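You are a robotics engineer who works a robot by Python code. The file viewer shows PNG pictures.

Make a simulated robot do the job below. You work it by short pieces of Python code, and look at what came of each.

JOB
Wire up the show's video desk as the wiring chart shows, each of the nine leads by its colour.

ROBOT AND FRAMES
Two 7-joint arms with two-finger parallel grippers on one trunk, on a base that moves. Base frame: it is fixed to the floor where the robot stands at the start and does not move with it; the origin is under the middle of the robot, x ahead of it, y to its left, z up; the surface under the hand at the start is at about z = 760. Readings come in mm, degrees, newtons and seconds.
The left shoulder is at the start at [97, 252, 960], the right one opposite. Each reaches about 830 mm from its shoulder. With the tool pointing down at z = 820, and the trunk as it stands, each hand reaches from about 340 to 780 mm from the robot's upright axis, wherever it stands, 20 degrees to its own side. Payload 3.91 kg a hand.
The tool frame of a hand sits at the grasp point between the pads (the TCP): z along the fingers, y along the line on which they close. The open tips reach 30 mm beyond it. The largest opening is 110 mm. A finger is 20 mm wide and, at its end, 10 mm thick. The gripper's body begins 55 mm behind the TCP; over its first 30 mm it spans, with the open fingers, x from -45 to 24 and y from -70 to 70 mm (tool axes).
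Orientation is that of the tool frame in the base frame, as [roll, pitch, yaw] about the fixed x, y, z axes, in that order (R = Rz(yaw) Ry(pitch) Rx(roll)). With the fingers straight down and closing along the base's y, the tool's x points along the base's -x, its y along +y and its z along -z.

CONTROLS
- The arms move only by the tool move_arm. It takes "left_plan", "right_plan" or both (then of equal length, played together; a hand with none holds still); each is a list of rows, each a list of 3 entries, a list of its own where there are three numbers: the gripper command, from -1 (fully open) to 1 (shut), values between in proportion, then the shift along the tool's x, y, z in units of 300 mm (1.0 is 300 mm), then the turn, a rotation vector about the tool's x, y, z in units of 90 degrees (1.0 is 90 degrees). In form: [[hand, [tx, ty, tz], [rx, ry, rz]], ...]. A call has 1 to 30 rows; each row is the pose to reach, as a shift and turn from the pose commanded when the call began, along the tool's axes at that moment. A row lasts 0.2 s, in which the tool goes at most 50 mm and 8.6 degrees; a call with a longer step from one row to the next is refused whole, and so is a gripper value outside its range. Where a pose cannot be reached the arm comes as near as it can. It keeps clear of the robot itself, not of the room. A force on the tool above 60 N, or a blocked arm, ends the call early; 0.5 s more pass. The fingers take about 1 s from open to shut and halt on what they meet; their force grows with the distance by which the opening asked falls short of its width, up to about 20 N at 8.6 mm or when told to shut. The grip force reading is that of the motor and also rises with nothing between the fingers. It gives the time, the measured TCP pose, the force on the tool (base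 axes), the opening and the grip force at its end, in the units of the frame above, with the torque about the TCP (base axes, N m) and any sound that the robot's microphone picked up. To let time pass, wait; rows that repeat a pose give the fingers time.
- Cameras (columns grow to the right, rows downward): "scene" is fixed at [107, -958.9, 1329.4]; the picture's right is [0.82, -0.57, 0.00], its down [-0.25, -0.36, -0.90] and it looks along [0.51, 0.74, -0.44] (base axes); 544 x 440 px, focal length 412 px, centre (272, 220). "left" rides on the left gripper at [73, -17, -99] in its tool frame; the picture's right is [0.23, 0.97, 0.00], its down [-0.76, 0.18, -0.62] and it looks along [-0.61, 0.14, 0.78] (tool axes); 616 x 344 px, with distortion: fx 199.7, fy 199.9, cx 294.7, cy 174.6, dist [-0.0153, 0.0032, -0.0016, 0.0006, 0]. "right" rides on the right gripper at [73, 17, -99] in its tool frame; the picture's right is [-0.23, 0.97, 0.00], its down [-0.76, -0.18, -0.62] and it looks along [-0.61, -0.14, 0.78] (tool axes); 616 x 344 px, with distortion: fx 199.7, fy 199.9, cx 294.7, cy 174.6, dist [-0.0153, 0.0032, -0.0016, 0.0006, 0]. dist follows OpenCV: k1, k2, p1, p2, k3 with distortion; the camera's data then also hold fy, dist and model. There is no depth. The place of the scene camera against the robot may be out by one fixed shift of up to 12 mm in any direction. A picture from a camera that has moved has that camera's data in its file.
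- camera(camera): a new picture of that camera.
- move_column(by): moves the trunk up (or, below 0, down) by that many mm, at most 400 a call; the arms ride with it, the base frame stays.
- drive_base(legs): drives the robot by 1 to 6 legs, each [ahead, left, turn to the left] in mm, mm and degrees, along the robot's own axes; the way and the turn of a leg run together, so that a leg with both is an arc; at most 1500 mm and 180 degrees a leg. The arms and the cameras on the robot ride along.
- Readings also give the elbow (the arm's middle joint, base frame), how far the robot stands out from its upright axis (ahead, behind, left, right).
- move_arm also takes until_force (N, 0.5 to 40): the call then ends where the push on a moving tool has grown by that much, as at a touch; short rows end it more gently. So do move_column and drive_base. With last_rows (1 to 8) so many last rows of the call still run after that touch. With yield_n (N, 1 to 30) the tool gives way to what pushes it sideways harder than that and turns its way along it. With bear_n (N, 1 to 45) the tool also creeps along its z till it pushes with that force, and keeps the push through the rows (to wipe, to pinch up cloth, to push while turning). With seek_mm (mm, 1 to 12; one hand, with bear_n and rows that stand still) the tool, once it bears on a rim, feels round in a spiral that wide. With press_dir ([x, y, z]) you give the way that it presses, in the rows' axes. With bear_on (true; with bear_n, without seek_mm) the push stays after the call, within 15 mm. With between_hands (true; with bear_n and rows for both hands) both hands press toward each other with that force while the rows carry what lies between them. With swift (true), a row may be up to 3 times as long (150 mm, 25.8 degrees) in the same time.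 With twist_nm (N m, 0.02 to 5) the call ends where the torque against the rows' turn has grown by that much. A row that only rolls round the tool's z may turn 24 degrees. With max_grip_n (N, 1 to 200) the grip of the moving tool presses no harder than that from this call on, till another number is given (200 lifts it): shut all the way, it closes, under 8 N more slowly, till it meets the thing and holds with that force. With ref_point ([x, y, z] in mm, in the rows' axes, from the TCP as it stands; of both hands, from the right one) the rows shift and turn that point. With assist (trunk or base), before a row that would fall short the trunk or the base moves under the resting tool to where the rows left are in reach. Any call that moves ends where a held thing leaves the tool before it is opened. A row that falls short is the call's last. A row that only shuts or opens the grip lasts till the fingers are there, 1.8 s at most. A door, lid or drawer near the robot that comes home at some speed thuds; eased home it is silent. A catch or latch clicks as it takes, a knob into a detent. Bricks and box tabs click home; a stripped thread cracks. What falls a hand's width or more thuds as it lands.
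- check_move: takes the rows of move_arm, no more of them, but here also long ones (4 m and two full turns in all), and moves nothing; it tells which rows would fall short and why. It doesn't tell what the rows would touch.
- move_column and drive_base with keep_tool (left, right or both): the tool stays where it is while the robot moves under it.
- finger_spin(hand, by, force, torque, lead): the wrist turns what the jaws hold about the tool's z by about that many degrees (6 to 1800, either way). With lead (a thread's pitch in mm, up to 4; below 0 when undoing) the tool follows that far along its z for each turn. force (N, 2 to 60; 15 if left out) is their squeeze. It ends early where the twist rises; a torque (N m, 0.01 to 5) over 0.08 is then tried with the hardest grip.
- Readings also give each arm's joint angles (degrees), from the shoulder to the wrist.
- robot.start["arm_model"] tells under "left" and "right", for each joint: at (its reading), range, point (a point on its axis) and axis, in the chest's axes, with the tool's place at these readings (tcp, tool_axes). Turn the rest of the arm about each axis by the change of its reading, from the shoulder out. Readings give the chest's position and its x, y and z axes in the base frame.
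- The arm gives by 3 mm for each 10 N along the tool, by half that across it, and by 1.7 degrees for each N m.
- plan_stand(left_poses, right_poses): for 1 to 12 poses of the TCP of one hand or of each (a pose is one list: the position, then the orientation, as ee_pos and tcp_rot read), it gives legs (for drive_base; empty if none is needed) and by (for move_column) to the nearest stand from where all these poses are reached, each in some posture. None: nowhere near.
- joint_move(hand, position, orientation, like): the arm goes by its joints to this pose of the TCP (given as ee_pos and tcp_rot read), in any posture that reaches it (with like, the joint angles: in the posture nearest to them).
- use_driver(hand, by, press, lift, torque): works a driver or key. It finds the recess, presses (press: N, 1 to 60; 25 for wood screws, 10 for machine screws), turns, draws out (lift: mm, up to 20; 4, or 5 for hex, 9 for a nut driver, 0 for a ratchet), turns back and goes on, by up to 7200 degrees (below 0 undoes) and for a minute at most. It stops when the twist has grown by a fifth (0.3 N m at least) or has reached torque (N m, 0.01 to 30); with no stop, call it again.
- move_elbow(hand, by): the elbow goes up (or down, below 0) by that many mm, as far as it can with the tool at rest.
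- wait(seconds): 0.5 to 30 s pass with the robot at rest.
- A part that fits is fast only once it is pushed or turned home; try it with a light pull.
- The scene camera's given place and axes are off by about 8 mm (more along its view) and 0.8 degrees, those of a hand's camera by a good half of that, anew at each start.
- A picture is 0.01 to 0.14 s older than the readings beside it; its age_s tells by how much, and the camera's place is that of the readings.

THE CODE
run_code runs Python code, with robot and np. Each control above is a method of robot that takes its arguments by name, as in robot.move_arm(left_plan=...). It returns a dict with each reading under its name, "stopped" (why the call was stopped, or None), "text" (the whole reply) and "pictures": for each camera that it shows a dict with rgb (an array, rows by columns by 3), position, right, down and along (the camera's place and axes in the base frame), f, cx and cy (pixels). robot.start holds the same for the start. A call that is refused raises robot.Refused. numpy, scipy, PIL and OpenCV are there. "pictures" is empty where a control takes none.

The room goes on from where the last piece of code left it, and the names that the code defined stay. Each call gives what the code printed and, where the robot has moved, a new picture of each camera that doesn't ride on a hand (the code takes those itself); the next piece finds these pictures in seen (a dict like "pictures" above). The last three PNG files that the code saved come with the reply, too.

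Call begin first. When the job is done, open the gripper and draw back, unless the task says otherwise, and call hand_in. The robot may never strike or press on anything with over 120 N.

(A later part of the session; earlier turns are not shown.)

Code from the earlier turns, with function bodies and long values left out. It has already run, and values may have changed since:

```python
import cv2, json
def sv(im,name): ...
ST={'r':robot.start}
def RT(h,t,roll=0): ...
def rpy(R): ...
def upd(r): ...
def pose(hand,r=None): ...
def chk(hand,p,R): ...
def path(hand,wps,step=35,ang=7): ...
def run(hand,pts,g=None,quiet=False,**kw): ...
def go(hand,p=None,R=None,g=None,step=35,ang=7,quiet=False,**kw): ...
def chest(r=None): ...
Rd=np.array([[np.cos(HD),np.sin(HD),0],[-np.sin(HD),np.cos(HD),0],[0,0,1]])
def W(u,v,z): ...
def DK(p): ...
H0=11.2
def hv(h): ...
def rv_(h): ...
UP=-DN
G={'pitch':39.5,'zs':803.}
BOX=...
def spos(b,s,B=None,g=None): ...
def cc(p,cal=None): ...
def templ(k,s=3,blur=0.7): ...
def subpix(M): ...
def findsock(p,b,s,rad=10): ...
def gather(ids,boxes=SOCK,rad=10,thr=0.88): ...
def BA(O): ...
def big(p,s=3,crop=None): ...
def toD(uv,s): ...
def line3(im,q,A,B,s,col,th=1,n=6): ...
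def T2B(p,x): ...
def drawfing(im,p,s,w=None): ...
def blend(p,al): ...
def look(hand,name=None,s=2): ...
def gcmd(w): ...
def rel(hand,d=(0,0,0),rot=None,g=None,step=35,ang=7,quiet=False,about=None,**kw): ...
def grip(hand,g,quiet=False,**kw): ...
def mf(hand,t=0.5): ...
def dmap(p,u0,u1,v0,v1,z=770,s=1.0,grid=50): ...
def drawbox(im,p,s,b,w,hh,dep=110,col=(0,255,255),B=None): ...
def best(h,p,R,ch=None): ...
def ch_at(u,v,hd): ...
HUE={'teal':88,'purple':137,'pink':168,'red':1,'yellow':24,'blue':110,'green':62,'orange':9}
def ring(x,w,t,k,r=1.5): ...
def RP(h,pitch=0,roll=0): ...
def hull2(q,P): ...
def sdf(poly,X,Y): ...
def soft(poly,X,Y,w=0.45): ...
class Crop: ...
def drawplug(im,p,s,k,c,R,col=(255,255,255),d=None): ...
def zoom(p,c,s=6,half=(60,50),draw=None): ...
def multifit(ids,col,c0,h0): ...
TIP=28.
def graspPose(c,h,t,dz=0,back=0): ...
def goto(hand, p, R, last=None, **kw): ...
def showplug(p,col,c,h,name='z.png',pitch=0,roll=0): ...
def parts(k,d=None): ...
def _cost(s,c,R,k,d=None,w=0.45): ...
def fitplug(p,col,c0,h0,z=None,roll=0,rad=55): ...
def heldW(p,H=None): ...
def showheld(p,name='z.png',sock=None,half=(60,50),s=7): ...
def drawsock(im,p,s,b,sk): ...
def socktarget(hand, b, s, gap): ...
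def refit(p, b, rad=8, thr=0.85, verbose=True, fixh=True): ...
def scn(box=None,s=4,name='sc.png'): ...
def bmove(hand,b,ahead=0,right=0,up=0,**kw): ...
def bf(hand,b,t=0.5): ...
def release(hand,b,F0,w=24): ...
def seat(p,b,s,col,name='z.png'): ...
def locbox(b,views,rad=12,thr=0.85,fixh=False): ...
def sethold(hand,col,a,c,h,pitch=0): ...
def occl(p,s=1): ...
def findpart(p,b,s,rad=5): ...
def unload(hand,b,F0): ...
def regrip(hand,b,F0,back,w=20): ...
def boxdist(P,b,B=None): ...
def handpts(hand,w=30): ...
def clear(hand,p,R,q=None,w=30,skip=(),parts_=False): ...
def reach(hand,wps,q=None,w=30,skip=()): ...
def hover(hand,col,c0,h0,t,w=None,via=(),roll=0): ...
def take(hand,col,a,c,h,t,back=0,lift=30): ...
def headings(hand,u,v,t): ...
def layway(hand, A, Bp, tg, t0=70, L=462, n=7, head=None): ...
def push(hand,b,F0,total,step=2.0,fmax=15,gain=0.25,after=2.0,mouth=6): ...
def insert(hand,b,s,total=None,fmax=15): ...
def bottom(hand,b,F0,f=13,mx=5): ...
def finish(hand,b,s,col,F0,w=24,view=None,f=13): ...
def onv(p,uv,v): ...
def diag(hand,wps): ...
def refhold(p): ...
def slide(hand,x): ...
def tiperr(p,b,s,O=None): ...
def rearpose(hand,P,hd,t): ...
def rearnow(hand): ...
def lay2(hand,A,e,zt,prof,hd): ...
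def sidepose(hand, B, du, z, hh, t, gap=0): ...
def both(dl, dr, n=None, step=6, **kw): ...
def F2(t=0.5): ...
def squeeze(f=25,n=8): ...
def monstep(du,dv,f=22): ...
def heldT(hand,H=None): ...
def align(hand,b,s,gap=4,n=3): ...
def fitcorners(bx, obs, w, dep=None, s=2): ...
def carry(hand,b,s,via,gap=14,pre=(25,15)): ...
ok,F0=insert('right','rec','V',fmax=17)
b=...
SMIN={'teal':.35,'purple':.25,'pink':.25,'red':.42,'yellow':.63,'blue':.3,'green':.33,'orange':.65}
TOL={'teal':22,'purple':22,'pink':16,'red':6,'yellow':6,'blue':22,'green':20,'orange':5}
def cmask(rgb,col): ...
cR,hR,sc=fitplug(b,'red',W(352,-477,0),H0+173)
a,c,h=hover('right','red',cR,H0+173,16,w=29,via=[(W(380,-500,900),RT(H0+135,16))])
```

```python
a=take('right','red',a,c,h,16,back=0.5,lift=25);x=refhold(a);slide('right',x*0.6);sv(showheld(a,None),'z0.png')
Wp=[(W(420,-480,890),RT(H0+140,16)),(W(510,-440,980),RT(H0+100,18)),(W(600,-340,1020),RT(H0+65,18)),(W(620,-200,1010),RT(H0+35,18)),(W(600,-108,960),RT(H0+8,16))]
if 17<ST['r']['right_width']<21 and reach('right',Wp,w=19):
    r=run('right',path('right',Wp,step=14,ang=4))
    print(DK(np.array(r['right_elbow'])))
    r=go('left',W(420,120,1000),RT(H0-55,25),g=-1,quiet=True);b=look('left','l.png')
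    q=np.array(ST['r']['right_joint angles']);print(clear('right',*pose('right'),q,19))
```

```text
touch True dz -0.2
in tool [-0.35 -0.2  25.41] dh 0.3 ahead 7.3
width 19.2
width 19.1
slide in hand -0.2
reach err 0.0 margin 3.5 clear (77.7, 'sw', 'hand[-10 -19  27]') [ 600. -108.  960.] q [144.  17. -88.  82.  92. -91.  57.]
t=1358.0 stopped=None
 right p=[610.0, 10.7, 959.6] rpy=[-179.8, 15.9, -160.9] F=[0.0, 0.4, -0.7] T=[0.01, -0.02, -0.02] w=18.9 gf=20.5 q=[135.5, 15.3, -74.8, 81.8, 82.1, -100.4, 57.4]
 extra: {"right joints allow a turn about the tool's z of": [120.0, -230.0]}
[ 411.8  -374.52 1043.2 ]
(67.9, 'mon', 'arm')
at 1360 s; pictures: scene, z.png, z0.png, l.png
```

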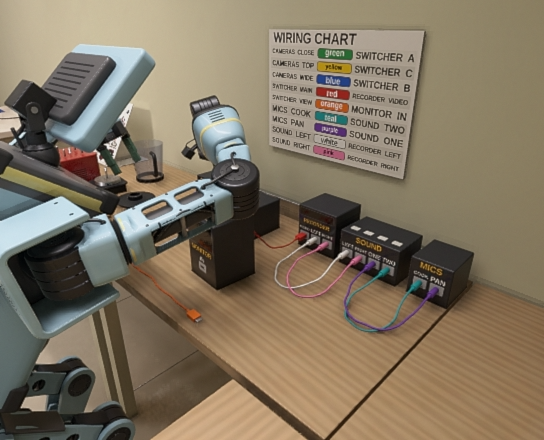

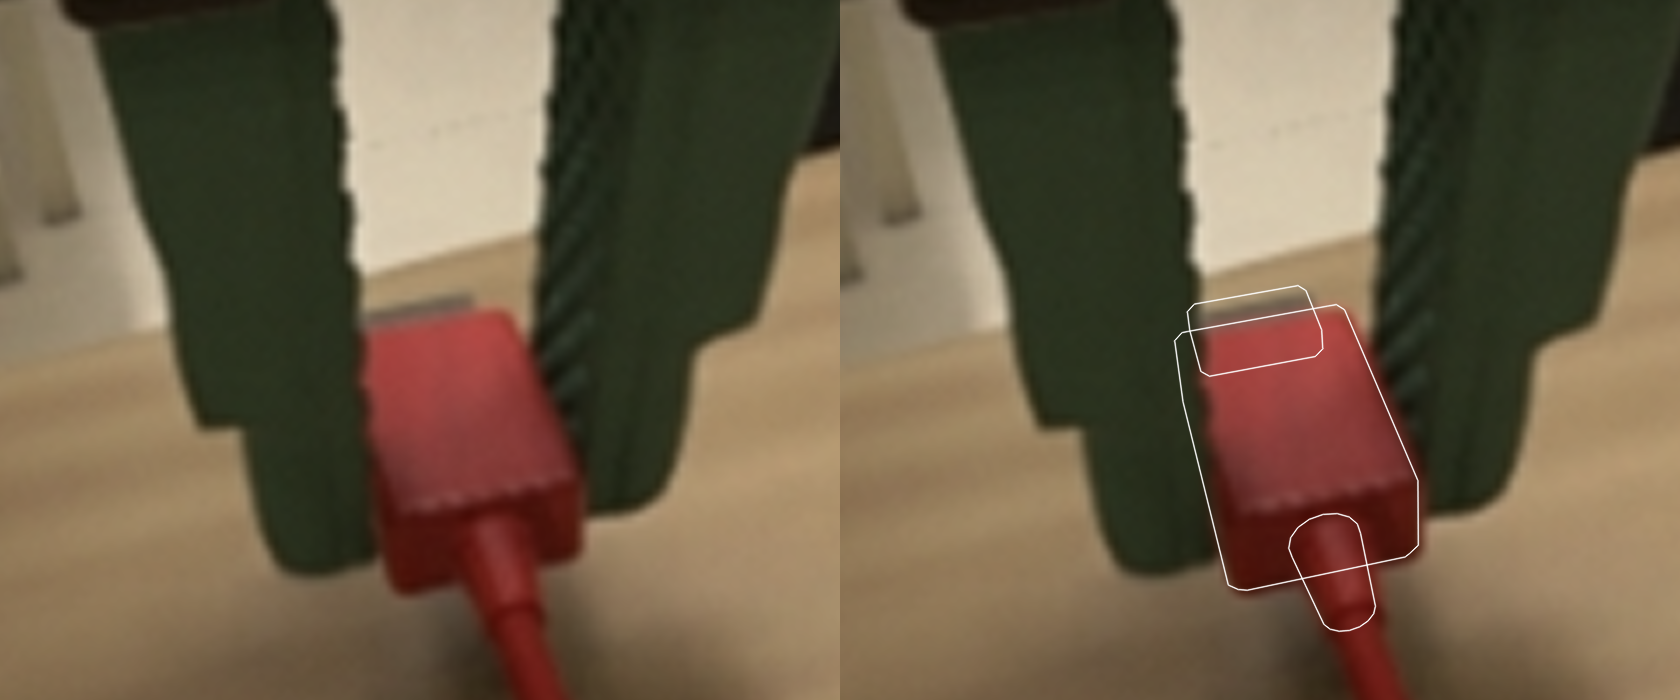

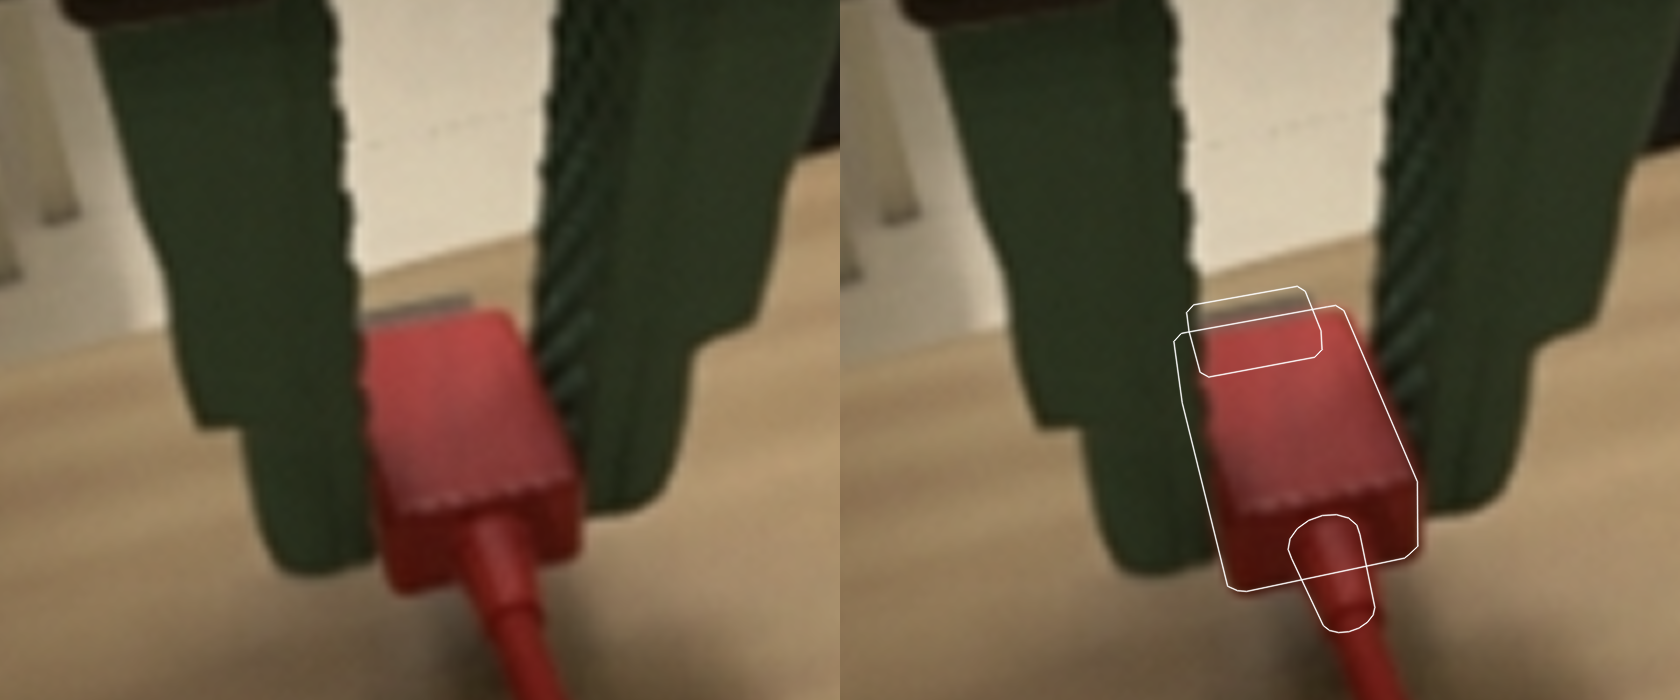

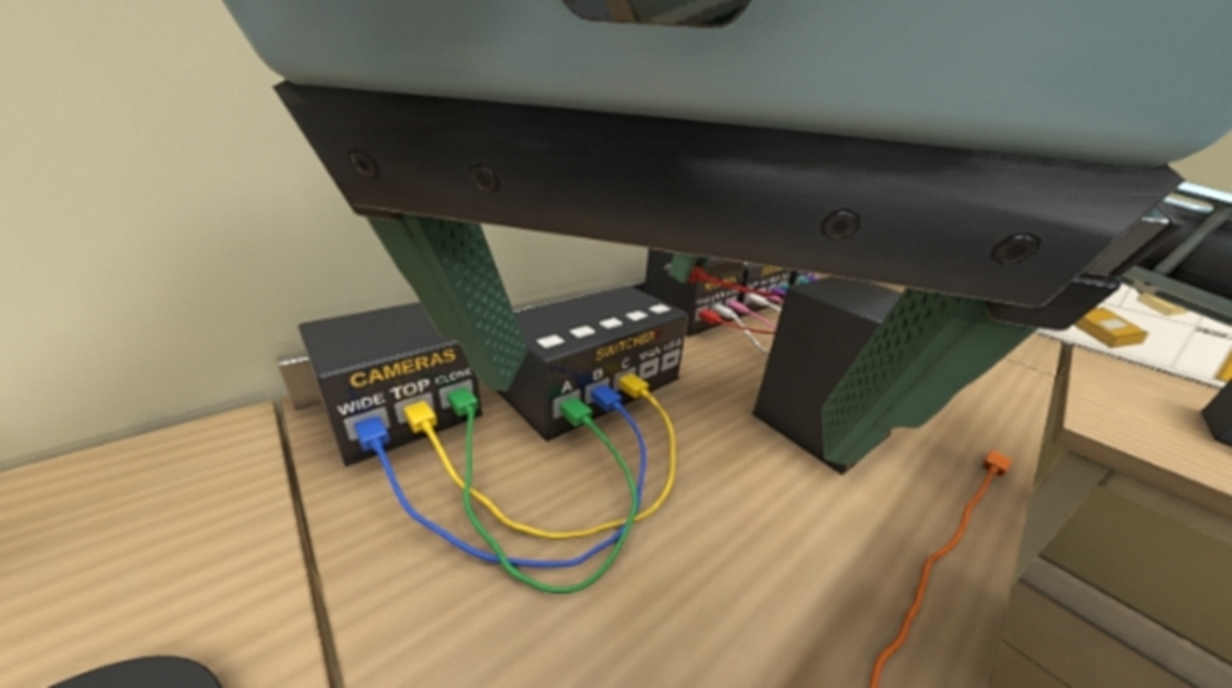

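```python
def armclear(hand,w=19,skip=()):
    q=np.array(ST['r'][hand+'_joint angles']);c=clear(hand,*pose(hand),q,w,skip)
    print('elbow',DK(np.array(ST['r'][hand+'_elbow'])),c);return c[0]
r=upd(robot.move_elbow(hand='right',by=50));print(r['stopped']);armclear('right')
tg=socktarget('right','sw','M',14)
for dz in(90,50,20,0):
    go('right',tg[0]+UP*dz,tg[1],step=10,ang=3,quiet=True)
    if armclear('right',skip=('sw',))<14:
        r=upd(robot.move_elbow(hand='right',by=40));
        if armclear('right',skip=('sw',))<8: break
a=look('right','r.png');print(tiperr(a,'sw','M')[:3]);showheld(a,sock=('sw','M'));b=look('left','l.png')
```

```text
None
elbow [ 397.57 -381.49 1102.5 ] (79.4, 'sw', 'hand[-10 -19  27]')
elbow [ 399.65 -379.25 1087.5 ] (51.7, 'mon', 'hand[ 24 -54 -57]')
elbow [ 403.19 -386.58 1071.1 ] (33.2, 'mon', 'hand[ 24 -54 -70]')
elbow [ 408.64 -384.29 1052.3 ] (28.5, 'mon', 'hand[  24  -56 -105]')
elbow [ 412.98 -386.58 1043.2 ] (22.7, 'mon', 'arm')
(array([15.24,  0.13,  0.08]), array([ 0.16, -0.07, -0.14]), 'part 0.98 0.34')
at 1367 s; pictures: scene, r.png, z.png, l.png
```

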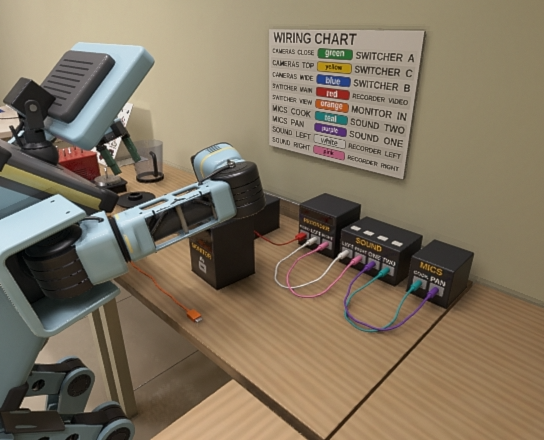

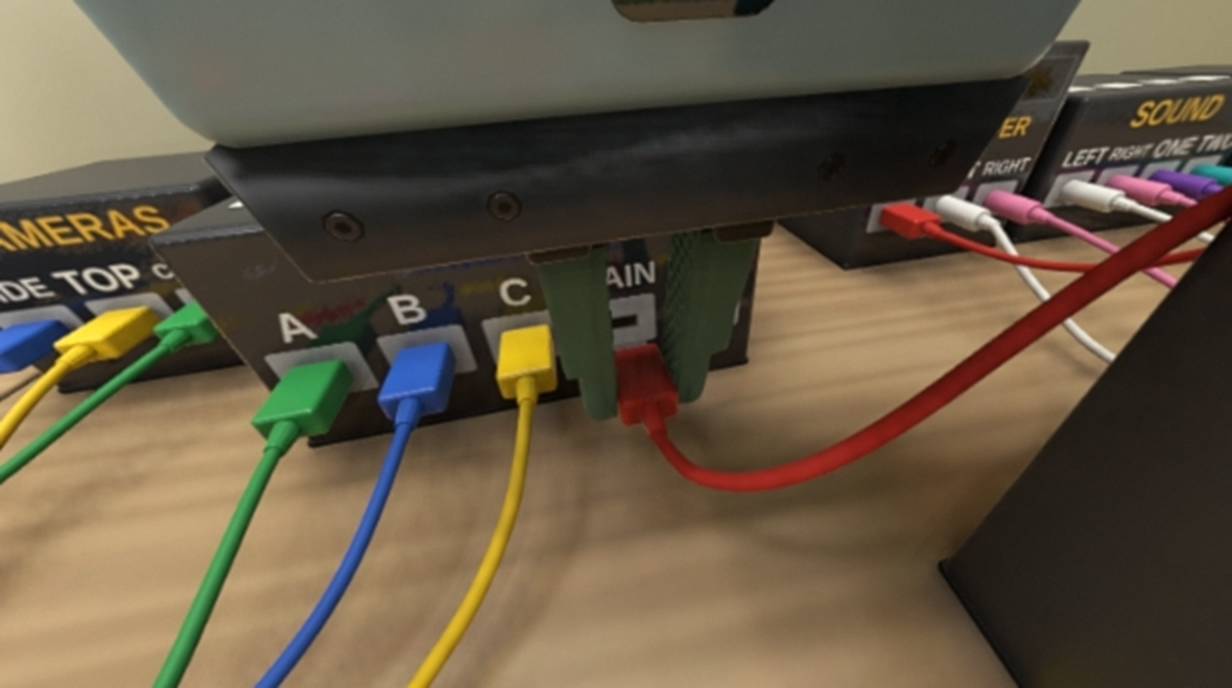

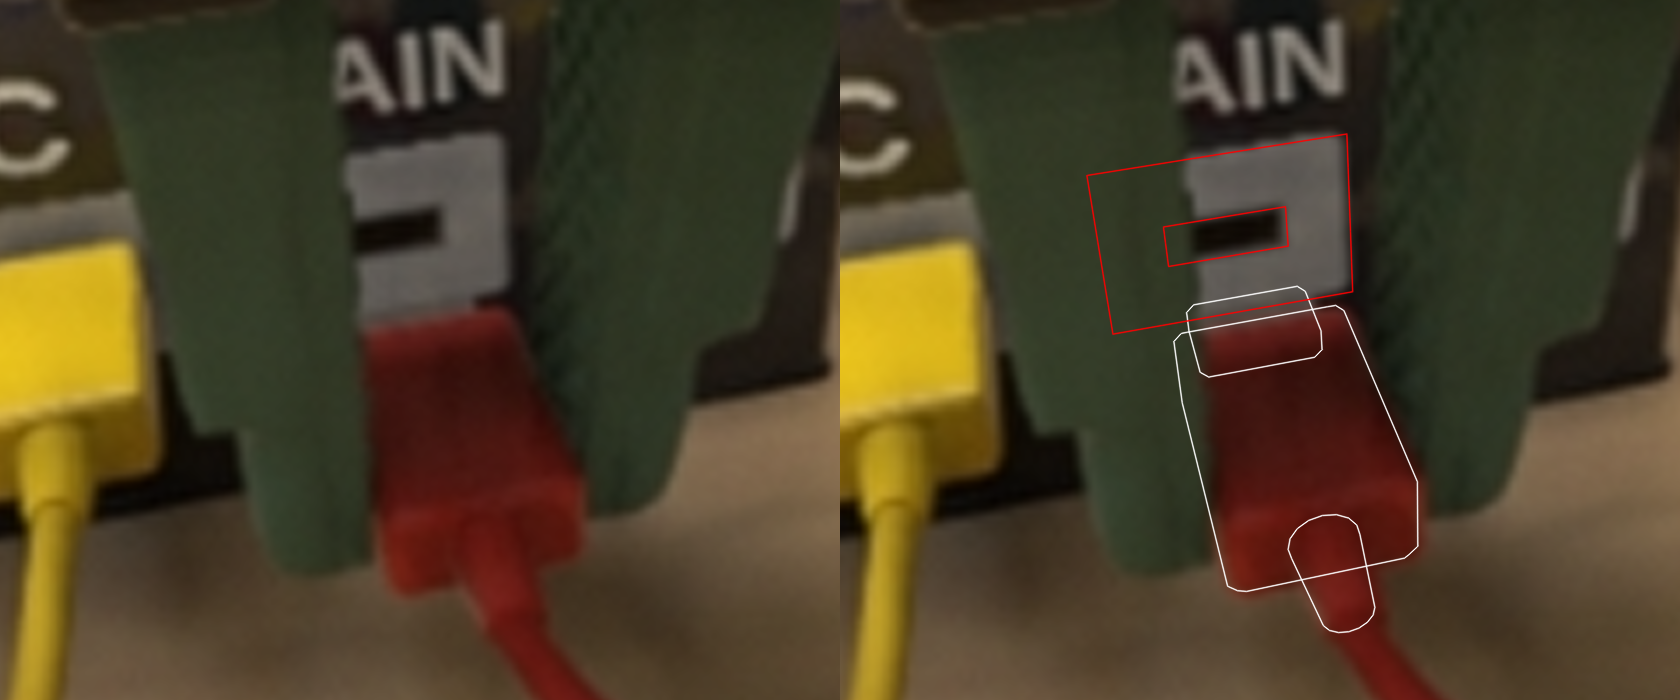

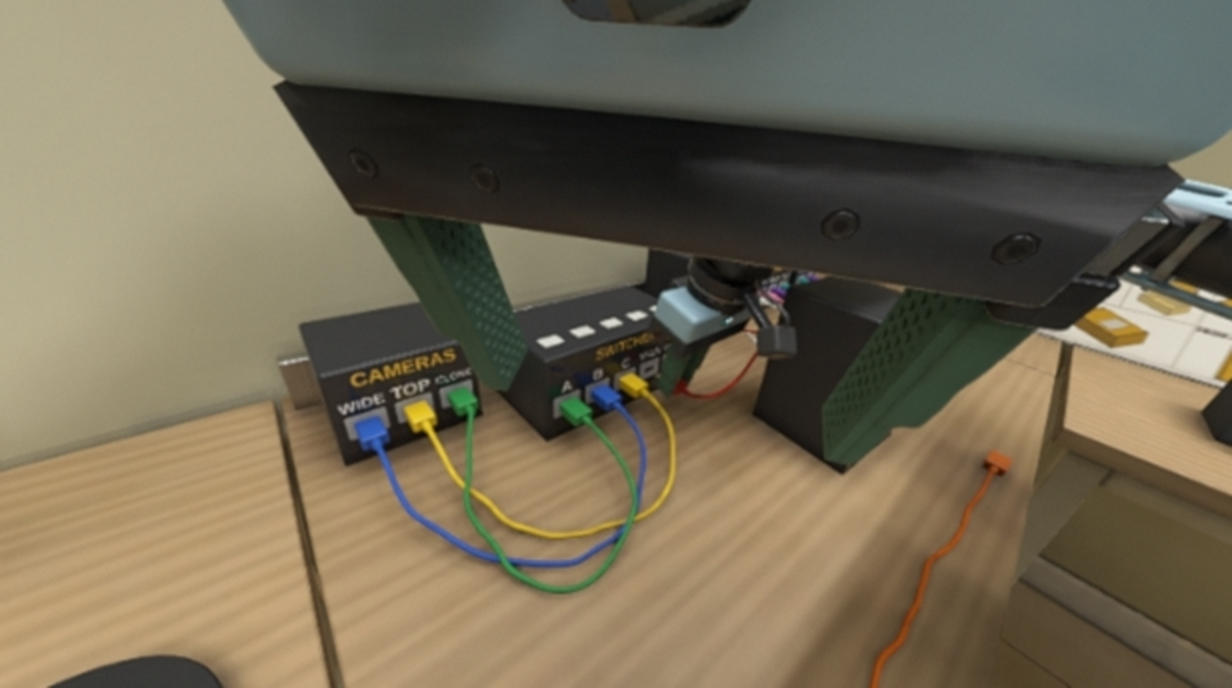

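```python
r=upd(robot.move_elbow(hand='right',by=30));armclear('right',skip=('sw',))
slide('right',-0.6)
ok,F0=insert('right','sw','M',fmax=17);armclear('right',skip=('sw',))
if ok:
    a=finish('right','sw','M','red',F0,w=27,f=12.5,view=(spos('sw','M')-hv(H0)*45+UP*160+rv_(H0)*20,RT(H0+12,3)));locbox('sw',[a],fixh=True);armclear('right',100)
```

```text
elbow [ 412.98 -386.58 1043.2 ] (22.6, 'mon', 'arm')
err [15.84  0.18  0.01] ang [ 0.16 -0.06 -0.14] plates part 0.98 0.35
err [ 4.12  0.07 -0.66] ang [ 0.14 -0.07 -0.12] plates part 0.97 0.19
err [ 3.16 -0.39  1.05] ang [ 0.15 -0.05 -0.06] plates part 0.98 0.21
err [ 4.2   0.01 -0.73] ang [ 0.09 -0.01 -0.12] plates part 0.98 0.20
t=1372.8 stopped=stopped in row 4 (right hand): the force on the tool changed by as much as was asked; the commanded pose now lies on the row's line, as far along as the tool got
 right p=[620.7, 14.1, 825.8] rpy=[-179.9, 15.8, -167.8] F=[0.1, 0.4, 0.9] T=[0.04, 0.04, 0.04] w=18.9 gf=20.3 q=[136.7, 16.1, -101.1, 84.9, 85.8, -76.9, 68.8]
 extra: {"right joints allow a turn about the tool's z of": [100.0, -240.0], 'stopped in row 4 (right hand)': "the force on the tool changed by as much as was asked; the commanded pose now lies on the row's line, as far along as the tool got"}
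at mouth (array([-0.28, -0.57, -0.1 ]), array([ 0.1 , -0.06, -0.14]), 'part 0.99 0.15')
1/-0.1:(-0.1 -0.2 1.5)  2/1.1:(-1.9 -0.1 0.3)  4/1.0:(-3.7 1.2 1.2)  5/1.4:(-4.2 -0.7 0.3)  6/2.7:(-5.6 0.3 0.3)  7/1.4:(-7.6 -0.6 0.3)  8/3.8:(-9.8 0.7 0.9)  10/4.5:(-11.6 0.3 0.9)  11/4.5:(-11.3 0.3 0.7)  12/5.0:(-11.8 1.2 -0.6)  13/7.5:(-8.8 0.1 0.0)['snap']  14/8.2:(-10.2 -0.7 -1.5)  15/8.2:(-13.3 -0.9 0.8)
width 18.9 snap 12.6
tip (array([-8.63,  1.81, -1.65]), array([ 0.33, -0.81, -0.33]), 0)
elbow [ 415.17 -372.94 1038.8 ] (20.6, 'mon', 'arm')
bottom ['-13.3']
before opening [-3.59 -0.05  0.49]
reach err 0.0 margin 17.7 clear (32.6, 'sw', 'hand[-10 -60  27]') [ 595. -112.  903.] q [145.  14. -91.  71. 104. -97.  46.]
sw face [641.73 -66.04] h 12.1 n 1 res 0.00 | from start [-0.67 -0.71] 1.0 mm -0.1 deg
elbow [ 403.88 -367.14 1094.4 ] (67.3, 'mon', 'hand[ 10 -50  27]')
at 1394 s; pictures: scene, r.png, z.png
```

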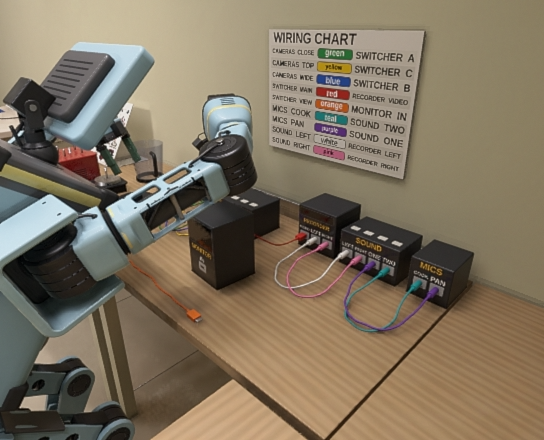

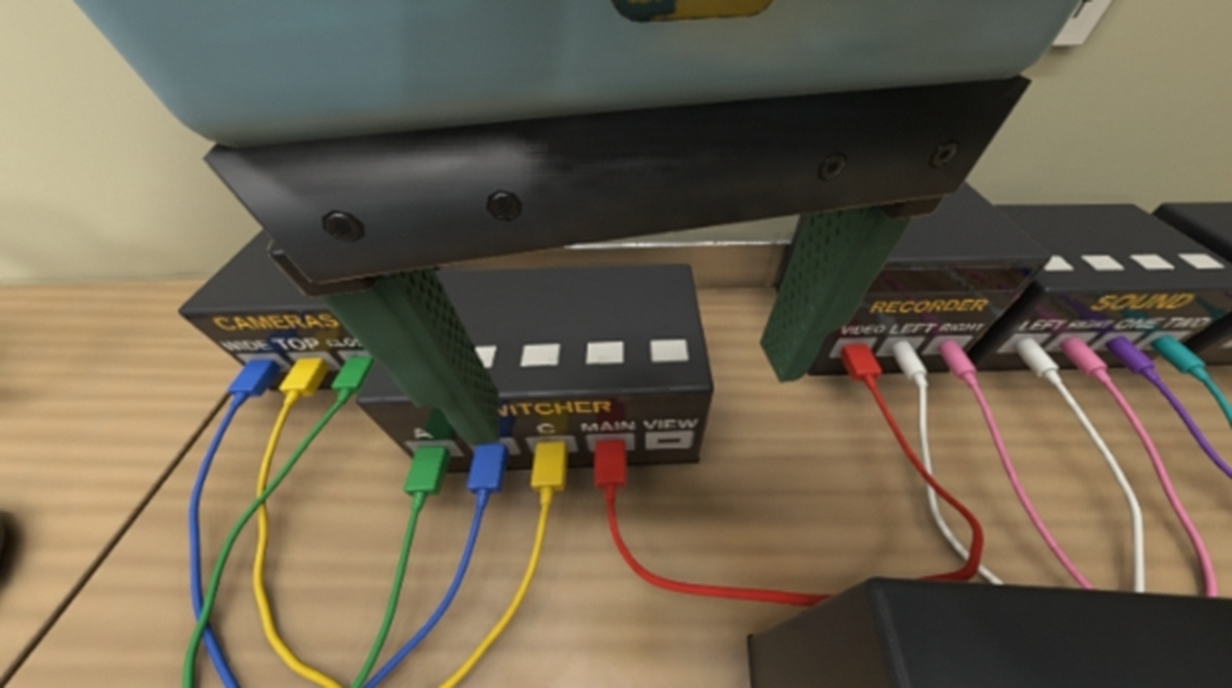

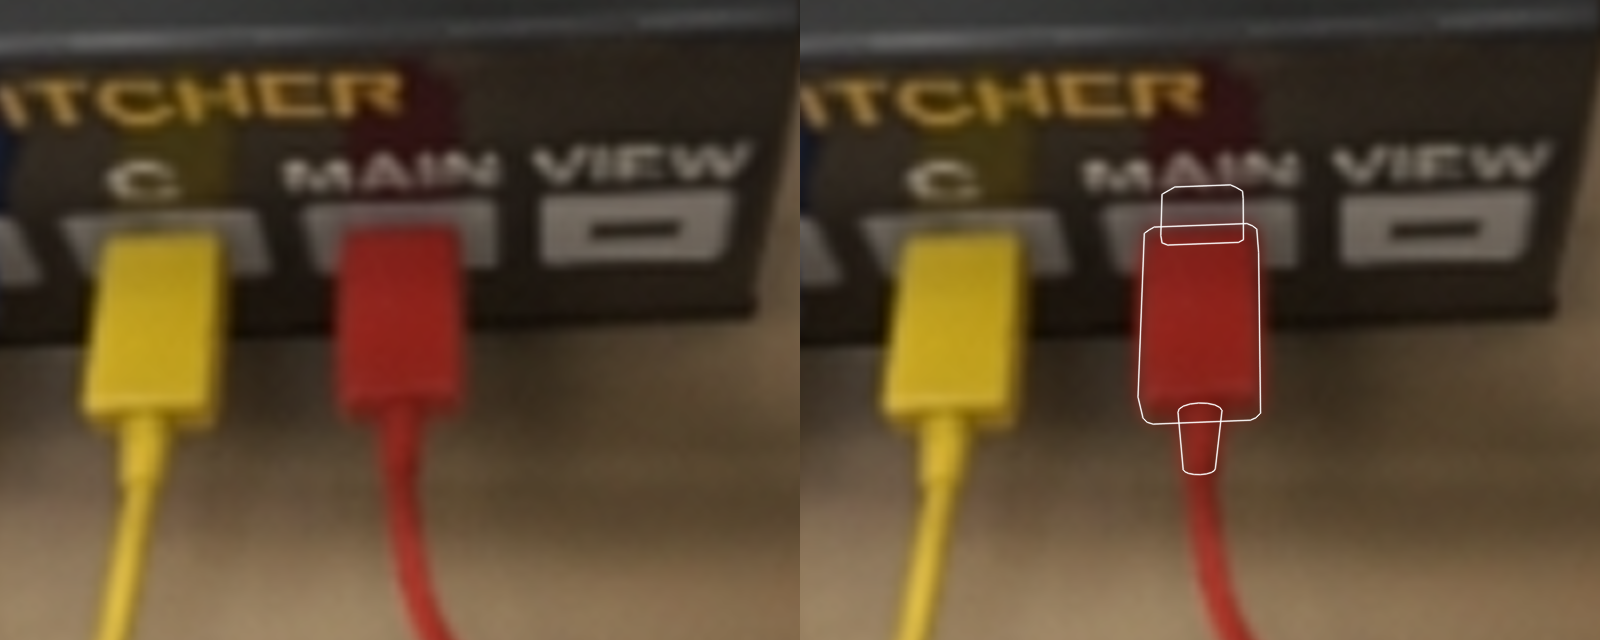

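```python
Wp=[(W(590,-200,1030),RT(H0+20,10)),(W(520,-470,1030),RT(H0+70,15)),(W(400,-620,980),RT(H0+150,35))]
if reach('right',Wp,w=100):
    r=run('right',path('right',Wp),quiet=True)
    b=look('right','r.png')
print(ST['r'].get('stands out'))
```

```text
reach err 100.5 margin 0.0 clear (70.4, 'mon', 'hand[ 10 -50  27]') [ 595. -143.  975.] q [ 170.   59. -147.   60.  130. -115. -158.]
[641.0, 321.0, 584.0, 376.0]
at 1394 s; pictures: none, as the robot has not moved
```

```python
for last in((W(380,-540,960),RT(H0+150,22)),(W(380,-520,930),RT(H0+150,18)),(W(400,-540,950),RT(H0+130,20))):
    Wp=[(W(590,-200,1020),RT(H0+20,10)),(W(500,-450,1000),RT(H0+70,15)),last]
    if reach('right',Wp,w=100):
        r=run('right',path('right',Wp))
        b=look('right','r.png');break
```

```text
reach err 101.2 margin 0.0 clear (53.1, 'mon', 'hand[10 60 27]') [ 539. -343. 1009.] q [ 170.   82. -115.  101.  119. -115. -123.]
reach err 0.0 margin 0.0 clear (53.1, 'mon', 'hand[10 60 27]') [ 539. -343. 1009.] q [ 170.   83. -116.  107.  116. -115. -120.]
t=1398.7 stopped=None
 right p=[472.5, -434.2, 931.1] rpy=[-179.9, 17.9, -19.0] F=[-0.2, -1.1, 0.5] T=[-0.03, -0.02, 0.0] w=100.3 gf=0.0 q=[158.8, 83.4, -103.6, 107.1, 115.6, -116.3, -119.0]
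 extra: {"right joints allow a turn about the tool's z of": [290.0, -50.0]}
at 1399 s; pictures: scene, r.png
```

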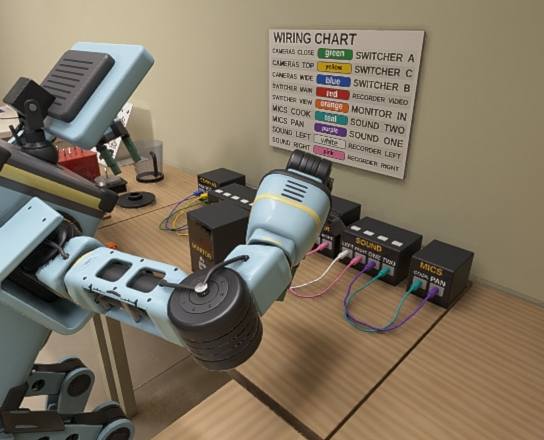

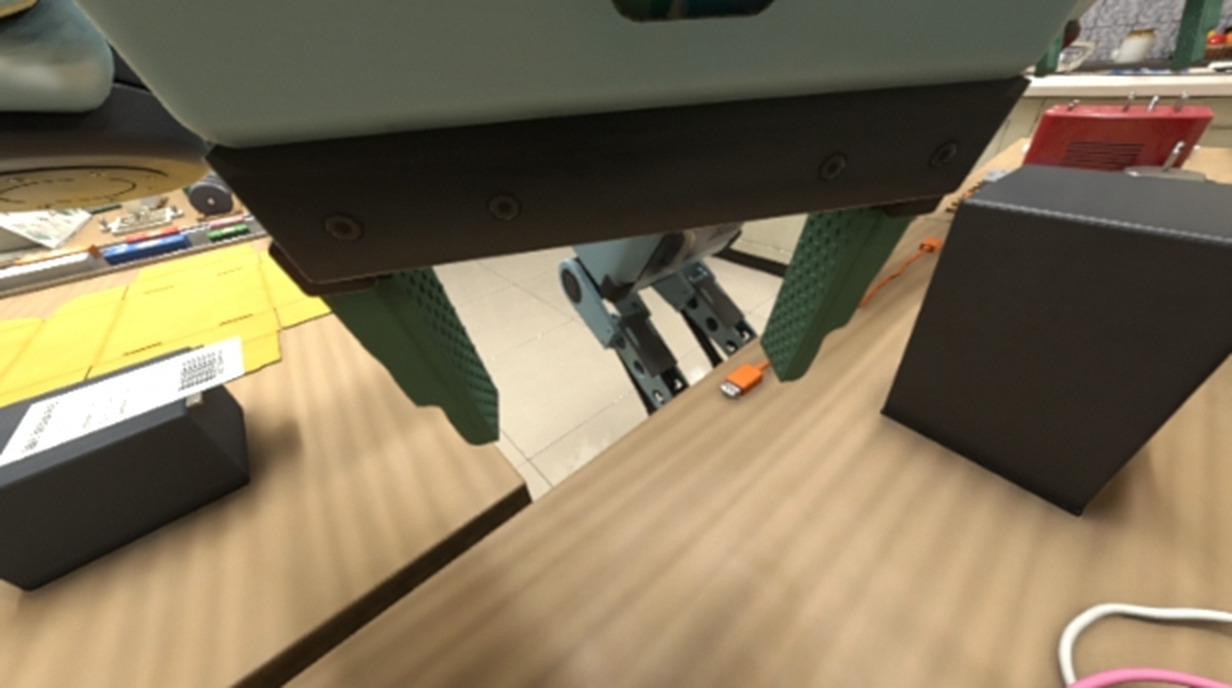

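```python
r=go('right',W(480,-520,980),RT(H0+30,22),quiet=True)
r=upd(robot.move_elbow(hand='right',by=-70));print(r['right_joint angles'],DK(np.array(r['right_elbow'])))
r=go('left',W(450,170,1000),RT(H0-20,25),quiet=True)
c0,Rc=chest();print(DK(c0))
def pushpose(B,z,t,gap=0,hh=0):
    R=RT(B[2]+hh,t);P=np.r_[B[:2],z]-hv(B[2])*gap
    return P-R@np.array([-10,0,TIP]),R
Bf=np.r_[W(552,-280,0)[:2],H0]
for du,dv in((-90,0),(-120,0),(-120,40),(-150,0)):
    ch=(c0+W(du,dv,0),Rc);o=[]
    for name,hand,(p,R) in (('push0','right',pushpose(BOX['mon'],805,28,15)),('push1','right',pushpose(Bf,805,28)),('push0L','left',pushpose(BOX['mon'],805,28,15)),
        ('oR','right',graspPose(W(308,-337,768),H0-90,22)),('oL','left',graspPose(W(328,90,768),H0+82,18)),('oL90','left',graspPose(W(328,90,768),H0+90,18)),('view','left',graspPose(W(627,-146,800),H0,18))):
        q,e,mg=best(hand,p,R,ch);o.append('%s:%s'%(name,round(mg) if e<1 else 'x'))
    print(du,dv,' '.join(o))
```

```text
[106.6, 74.9, -28.5, 103.0, 95.6, -109.2, -2.4] [ 201.54 -631.68  954.9 ]
[ 79.16 -63.08 975.6 ]
-90 0 push0:8 push1:35 push0L:9 oR:1 oL:0 oL90:0 view:x
-120 0 push0:14 push1:36 push0L:9 oR:5 oL:3 oL90:0 view:x
-120 40 push0:12 push1:37 push0L:1 oR:11 oL:1 oL90:0 view:x
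-150 0 push0:20 push1:38 push0L:9 oR:10 oL:8 oL90:2 view:x
at 1407 s; pictures: scene
```

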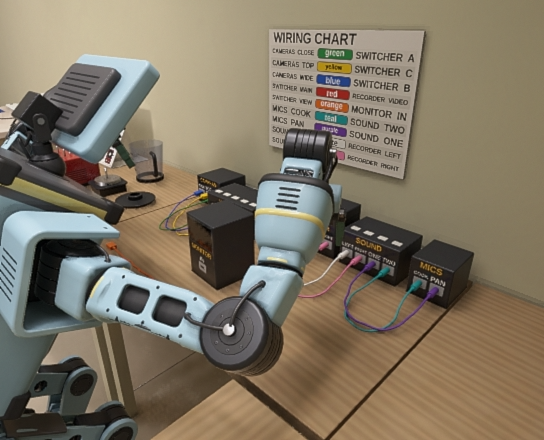

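```python
r=upd(robot.move_column(by=30));print(r['stopped'],DK(np.array(r['chest position'])),DK(pose('right')[0]),DK(pose('left')[0]))
r=upd(robot.drive_base(legs=[[-140,0,0]]));print(r['robot x, y, heading'],r['stopped'],DK(np.array(r['chest position'])),DK(pose('right')[0]),DK(pose('left')[0]))
p,R=pushpose(BOX['mon'],803,28,30)
Wp=[(W(330,-400,930),RT(H0+10,25)),(p+UP*50-hv(H0)*5,R),(p,R)]
if reach('right',Wp,w=80):
    r=run('right',path('right',Wp,step=20),g=gcmd(80));armclear('right',80)
    a=look('right');locbox('mon',[a],fixh=True);im=big(a,2);drawbox(im,a,2,'mon',120,165,118);sv(im,'r.png')
```

```text
None [  72.94  -62.05 1002.6 ] [ 478.85 -519.81 1009.9 ] [ 448.03  170.42 1030.2 ]
[-119.9, -91.1, 11.2] None [ -64.26  -64.55 1002.1 ] [ 344.55 -518.5  1011.3 ] [ 311.87  171.08 1030.2 ]
reach err 0.0 margin 4.9 clear (30.5, 'mon', 'hand[-10 -50  27]') [ 361. -235.  823.] q [121.  45. -84. 129.  61. -92.  87.]
t=1414.7 stopped=None
 right p=[401.6, -160.0, 821.3] rpy=[179.8, 28.1, -173.0] F=[-0.2, -0.5, -0.1] T=[0.01, -0.03, -0.01] w=80.5 gf=0.1 q=[112.8, 44.2, -75.6, 128.7, 57.3, -97.1, 83.1]
 extra: {"right joints allow a turn about the tool's z of": [100.0, -270.0]}
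elbow [ 207.35 -527.72  940.6 ] (28.1, 'mon', 'hand[-10 -50  27]')
mon face [ 410.56 -237.42] h 6.9 n 1 res 0.00 | from start [-182.43   46.68] 188.3 mm -4.3 deg
at 1415 s; pictures: scene, r.png
```

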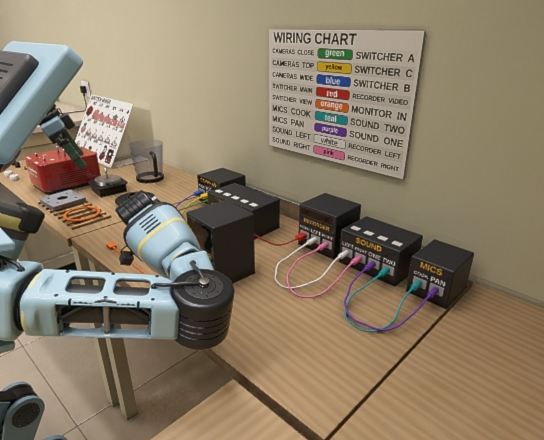

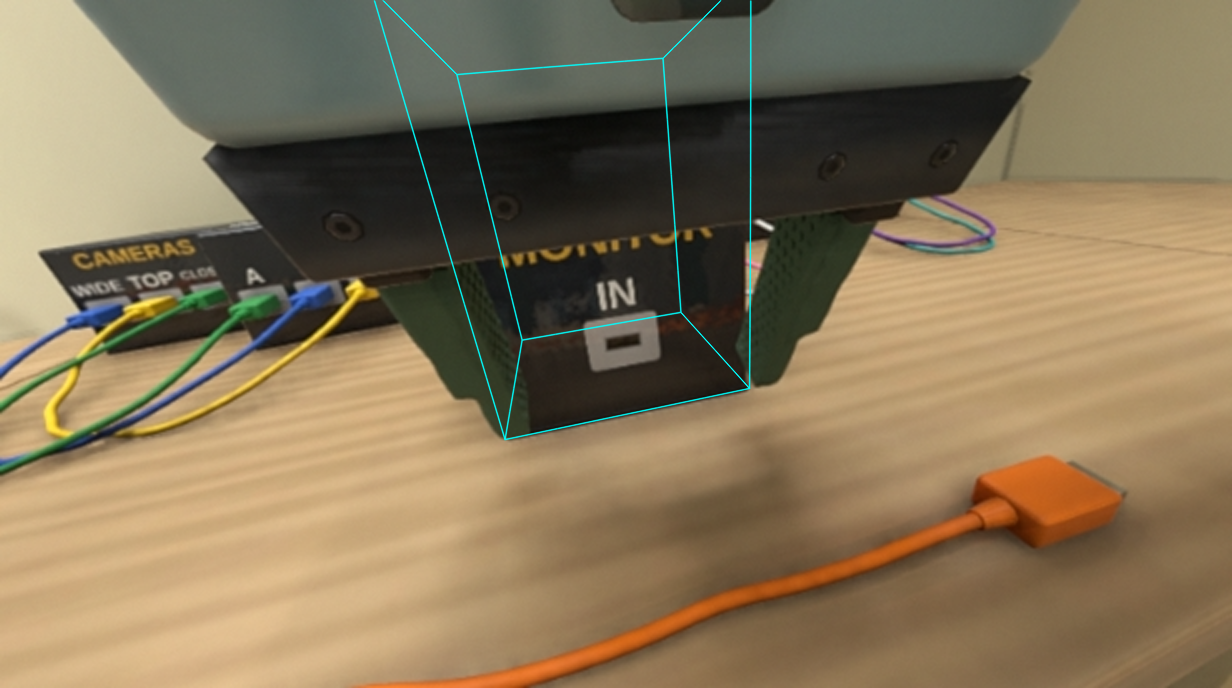

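```python
Wp=[(W(500,20,960),RT(H0-55,15))]
if reach('left',Wp,w=110): run('left',path('left',Wp),quiet=True)
Bs=BOX['mon'].copy();Bf=np.r_[W(552,-276,0)[:2],H0]
Fp0=Rd@mf('right',1.0)
p,R=pushpose(Bs,803,28,8);go('right',p,R,step=8,quiet=True)
r=rel('right',hv(Bs[2])*16,step=1.5,until_force=3.5,quiet=True)
off=pose('right')[0]-pushpose(Bs,803,28)[0];print('touch offset',DK(off))
def monpush(s):
    B=Bs+(Bf-Bs)*s;p,R=pushpose(B,803,28)
    r=go('right',p+hv(H0)*(DK(off)[0]+2.0),R,step=4,ang=1,quiet=True,until_force=22)
    F=Rd@mf('right')-Fp0
    BOX['mon']=B.copy();a=look('right');locbox('mon',[a],fixh=True);print('s',s,'F',F.round(1),r['stopped'],r.get('heard'))
    return a
for s in(0.2,0.4,0.58): a=monpush(s)
b=look('left');ims=[]
for x in(a,b):
    im=big(x,2);drawbox(im,x,2,'mon',120,165,118);ims.append(im)
sv(np.vstack(ims),'r.png')
```

```text
reach err 0.0 margin 6.4 clear (107.1, 'sw', 'hand[-10  65  27]') [500.  20. 960.] q [136.  20. -79.  71.  95. -92.  -2.]
t=1422.1 stopped=stopped in row 9 (right hand): the force on the tool changed by as much as was asked; the commanded pose now lies on the row's line, as far along as the tool got
 right p=[427.7, -155.2, 823.9] rpy=[-179.7, 27.7, -173.0] F=[-0.5, 0.1, 0.5] T=[0.0, 0.02, 0.0] w=80.5 gf=0.0 q=[114.2, 43.1, -76.9, 122.9, 57.8, -94.7, 79.5]
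 extra: {"right joints allow a turn about the tool's z of": [110.0, -270.0], 'stopped in row 9 (right hand)': "the force on the tool changed by as much as was asked; the commanded pose now lies on the row's line, as far along as the tool got"}
touch offset [0.76 0.46 0.87]
mon face [ 439.31 -240.04] h 7.8 n 1 res 0.00 | from start [-153.62   44.9 ] 160.0 mm -3.4 deg
s 0.2 F [-10.5   0.9   0.1] None None
mon face [ 470.86 -243.09] h 8.6 n 1 res 0.00 | from start [-122.03   42.7 ] 129.3 mm -2.6 deg
s 0.4 F [-10.4   0.6  -0. ] None None
mon no plates
s 0.58 F [-10.6   0.6  -0.2] None None
at 1432 s; pictures: scene, r.png
```

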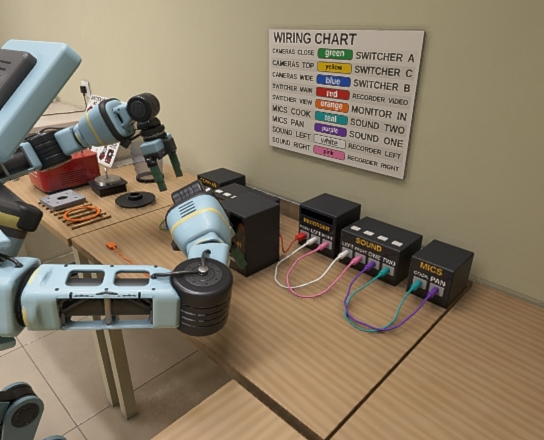

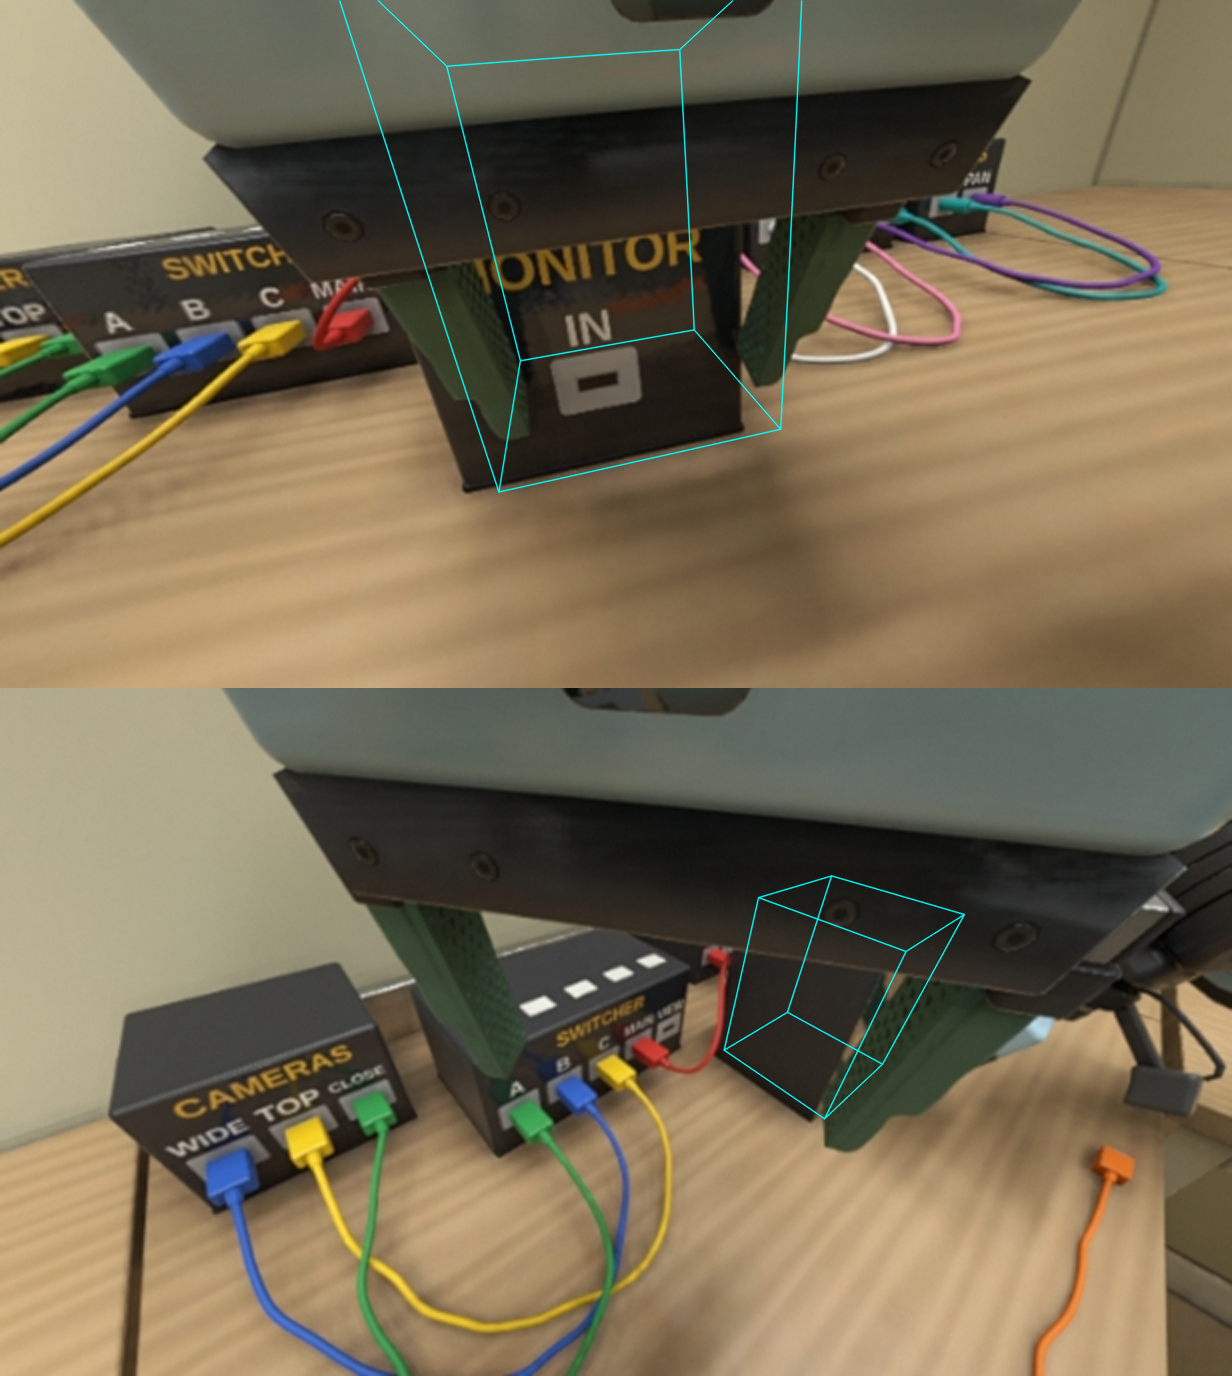

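```python
r=rel('right',-hv(H0)*35-rv_(H0)*12,step=8,g=-1,quiet=True)
a=look('right');BOX['mon']=np.r_[W(496,-245,0)[:2],H0-1];locbox('mon',[a],fixh=True)
r=go('left',W(510,-50,985),RT(H0-60,30),quiet=True)
b=look('left');ims=[]
for x in(a,b):
    im=big(x,2);drawbox(im,x,2,'mon',120,165,118);ims.append(im)
sv(np.vstack(ims),'r.png')
```

```text
mon face [ 499.28 -245.94] h 10.2 n 1 res 0.00 | from start [-93.56  41.39] 102.3 mm -1.0 deg
at 1435 s; pictures: scene, r.png
```

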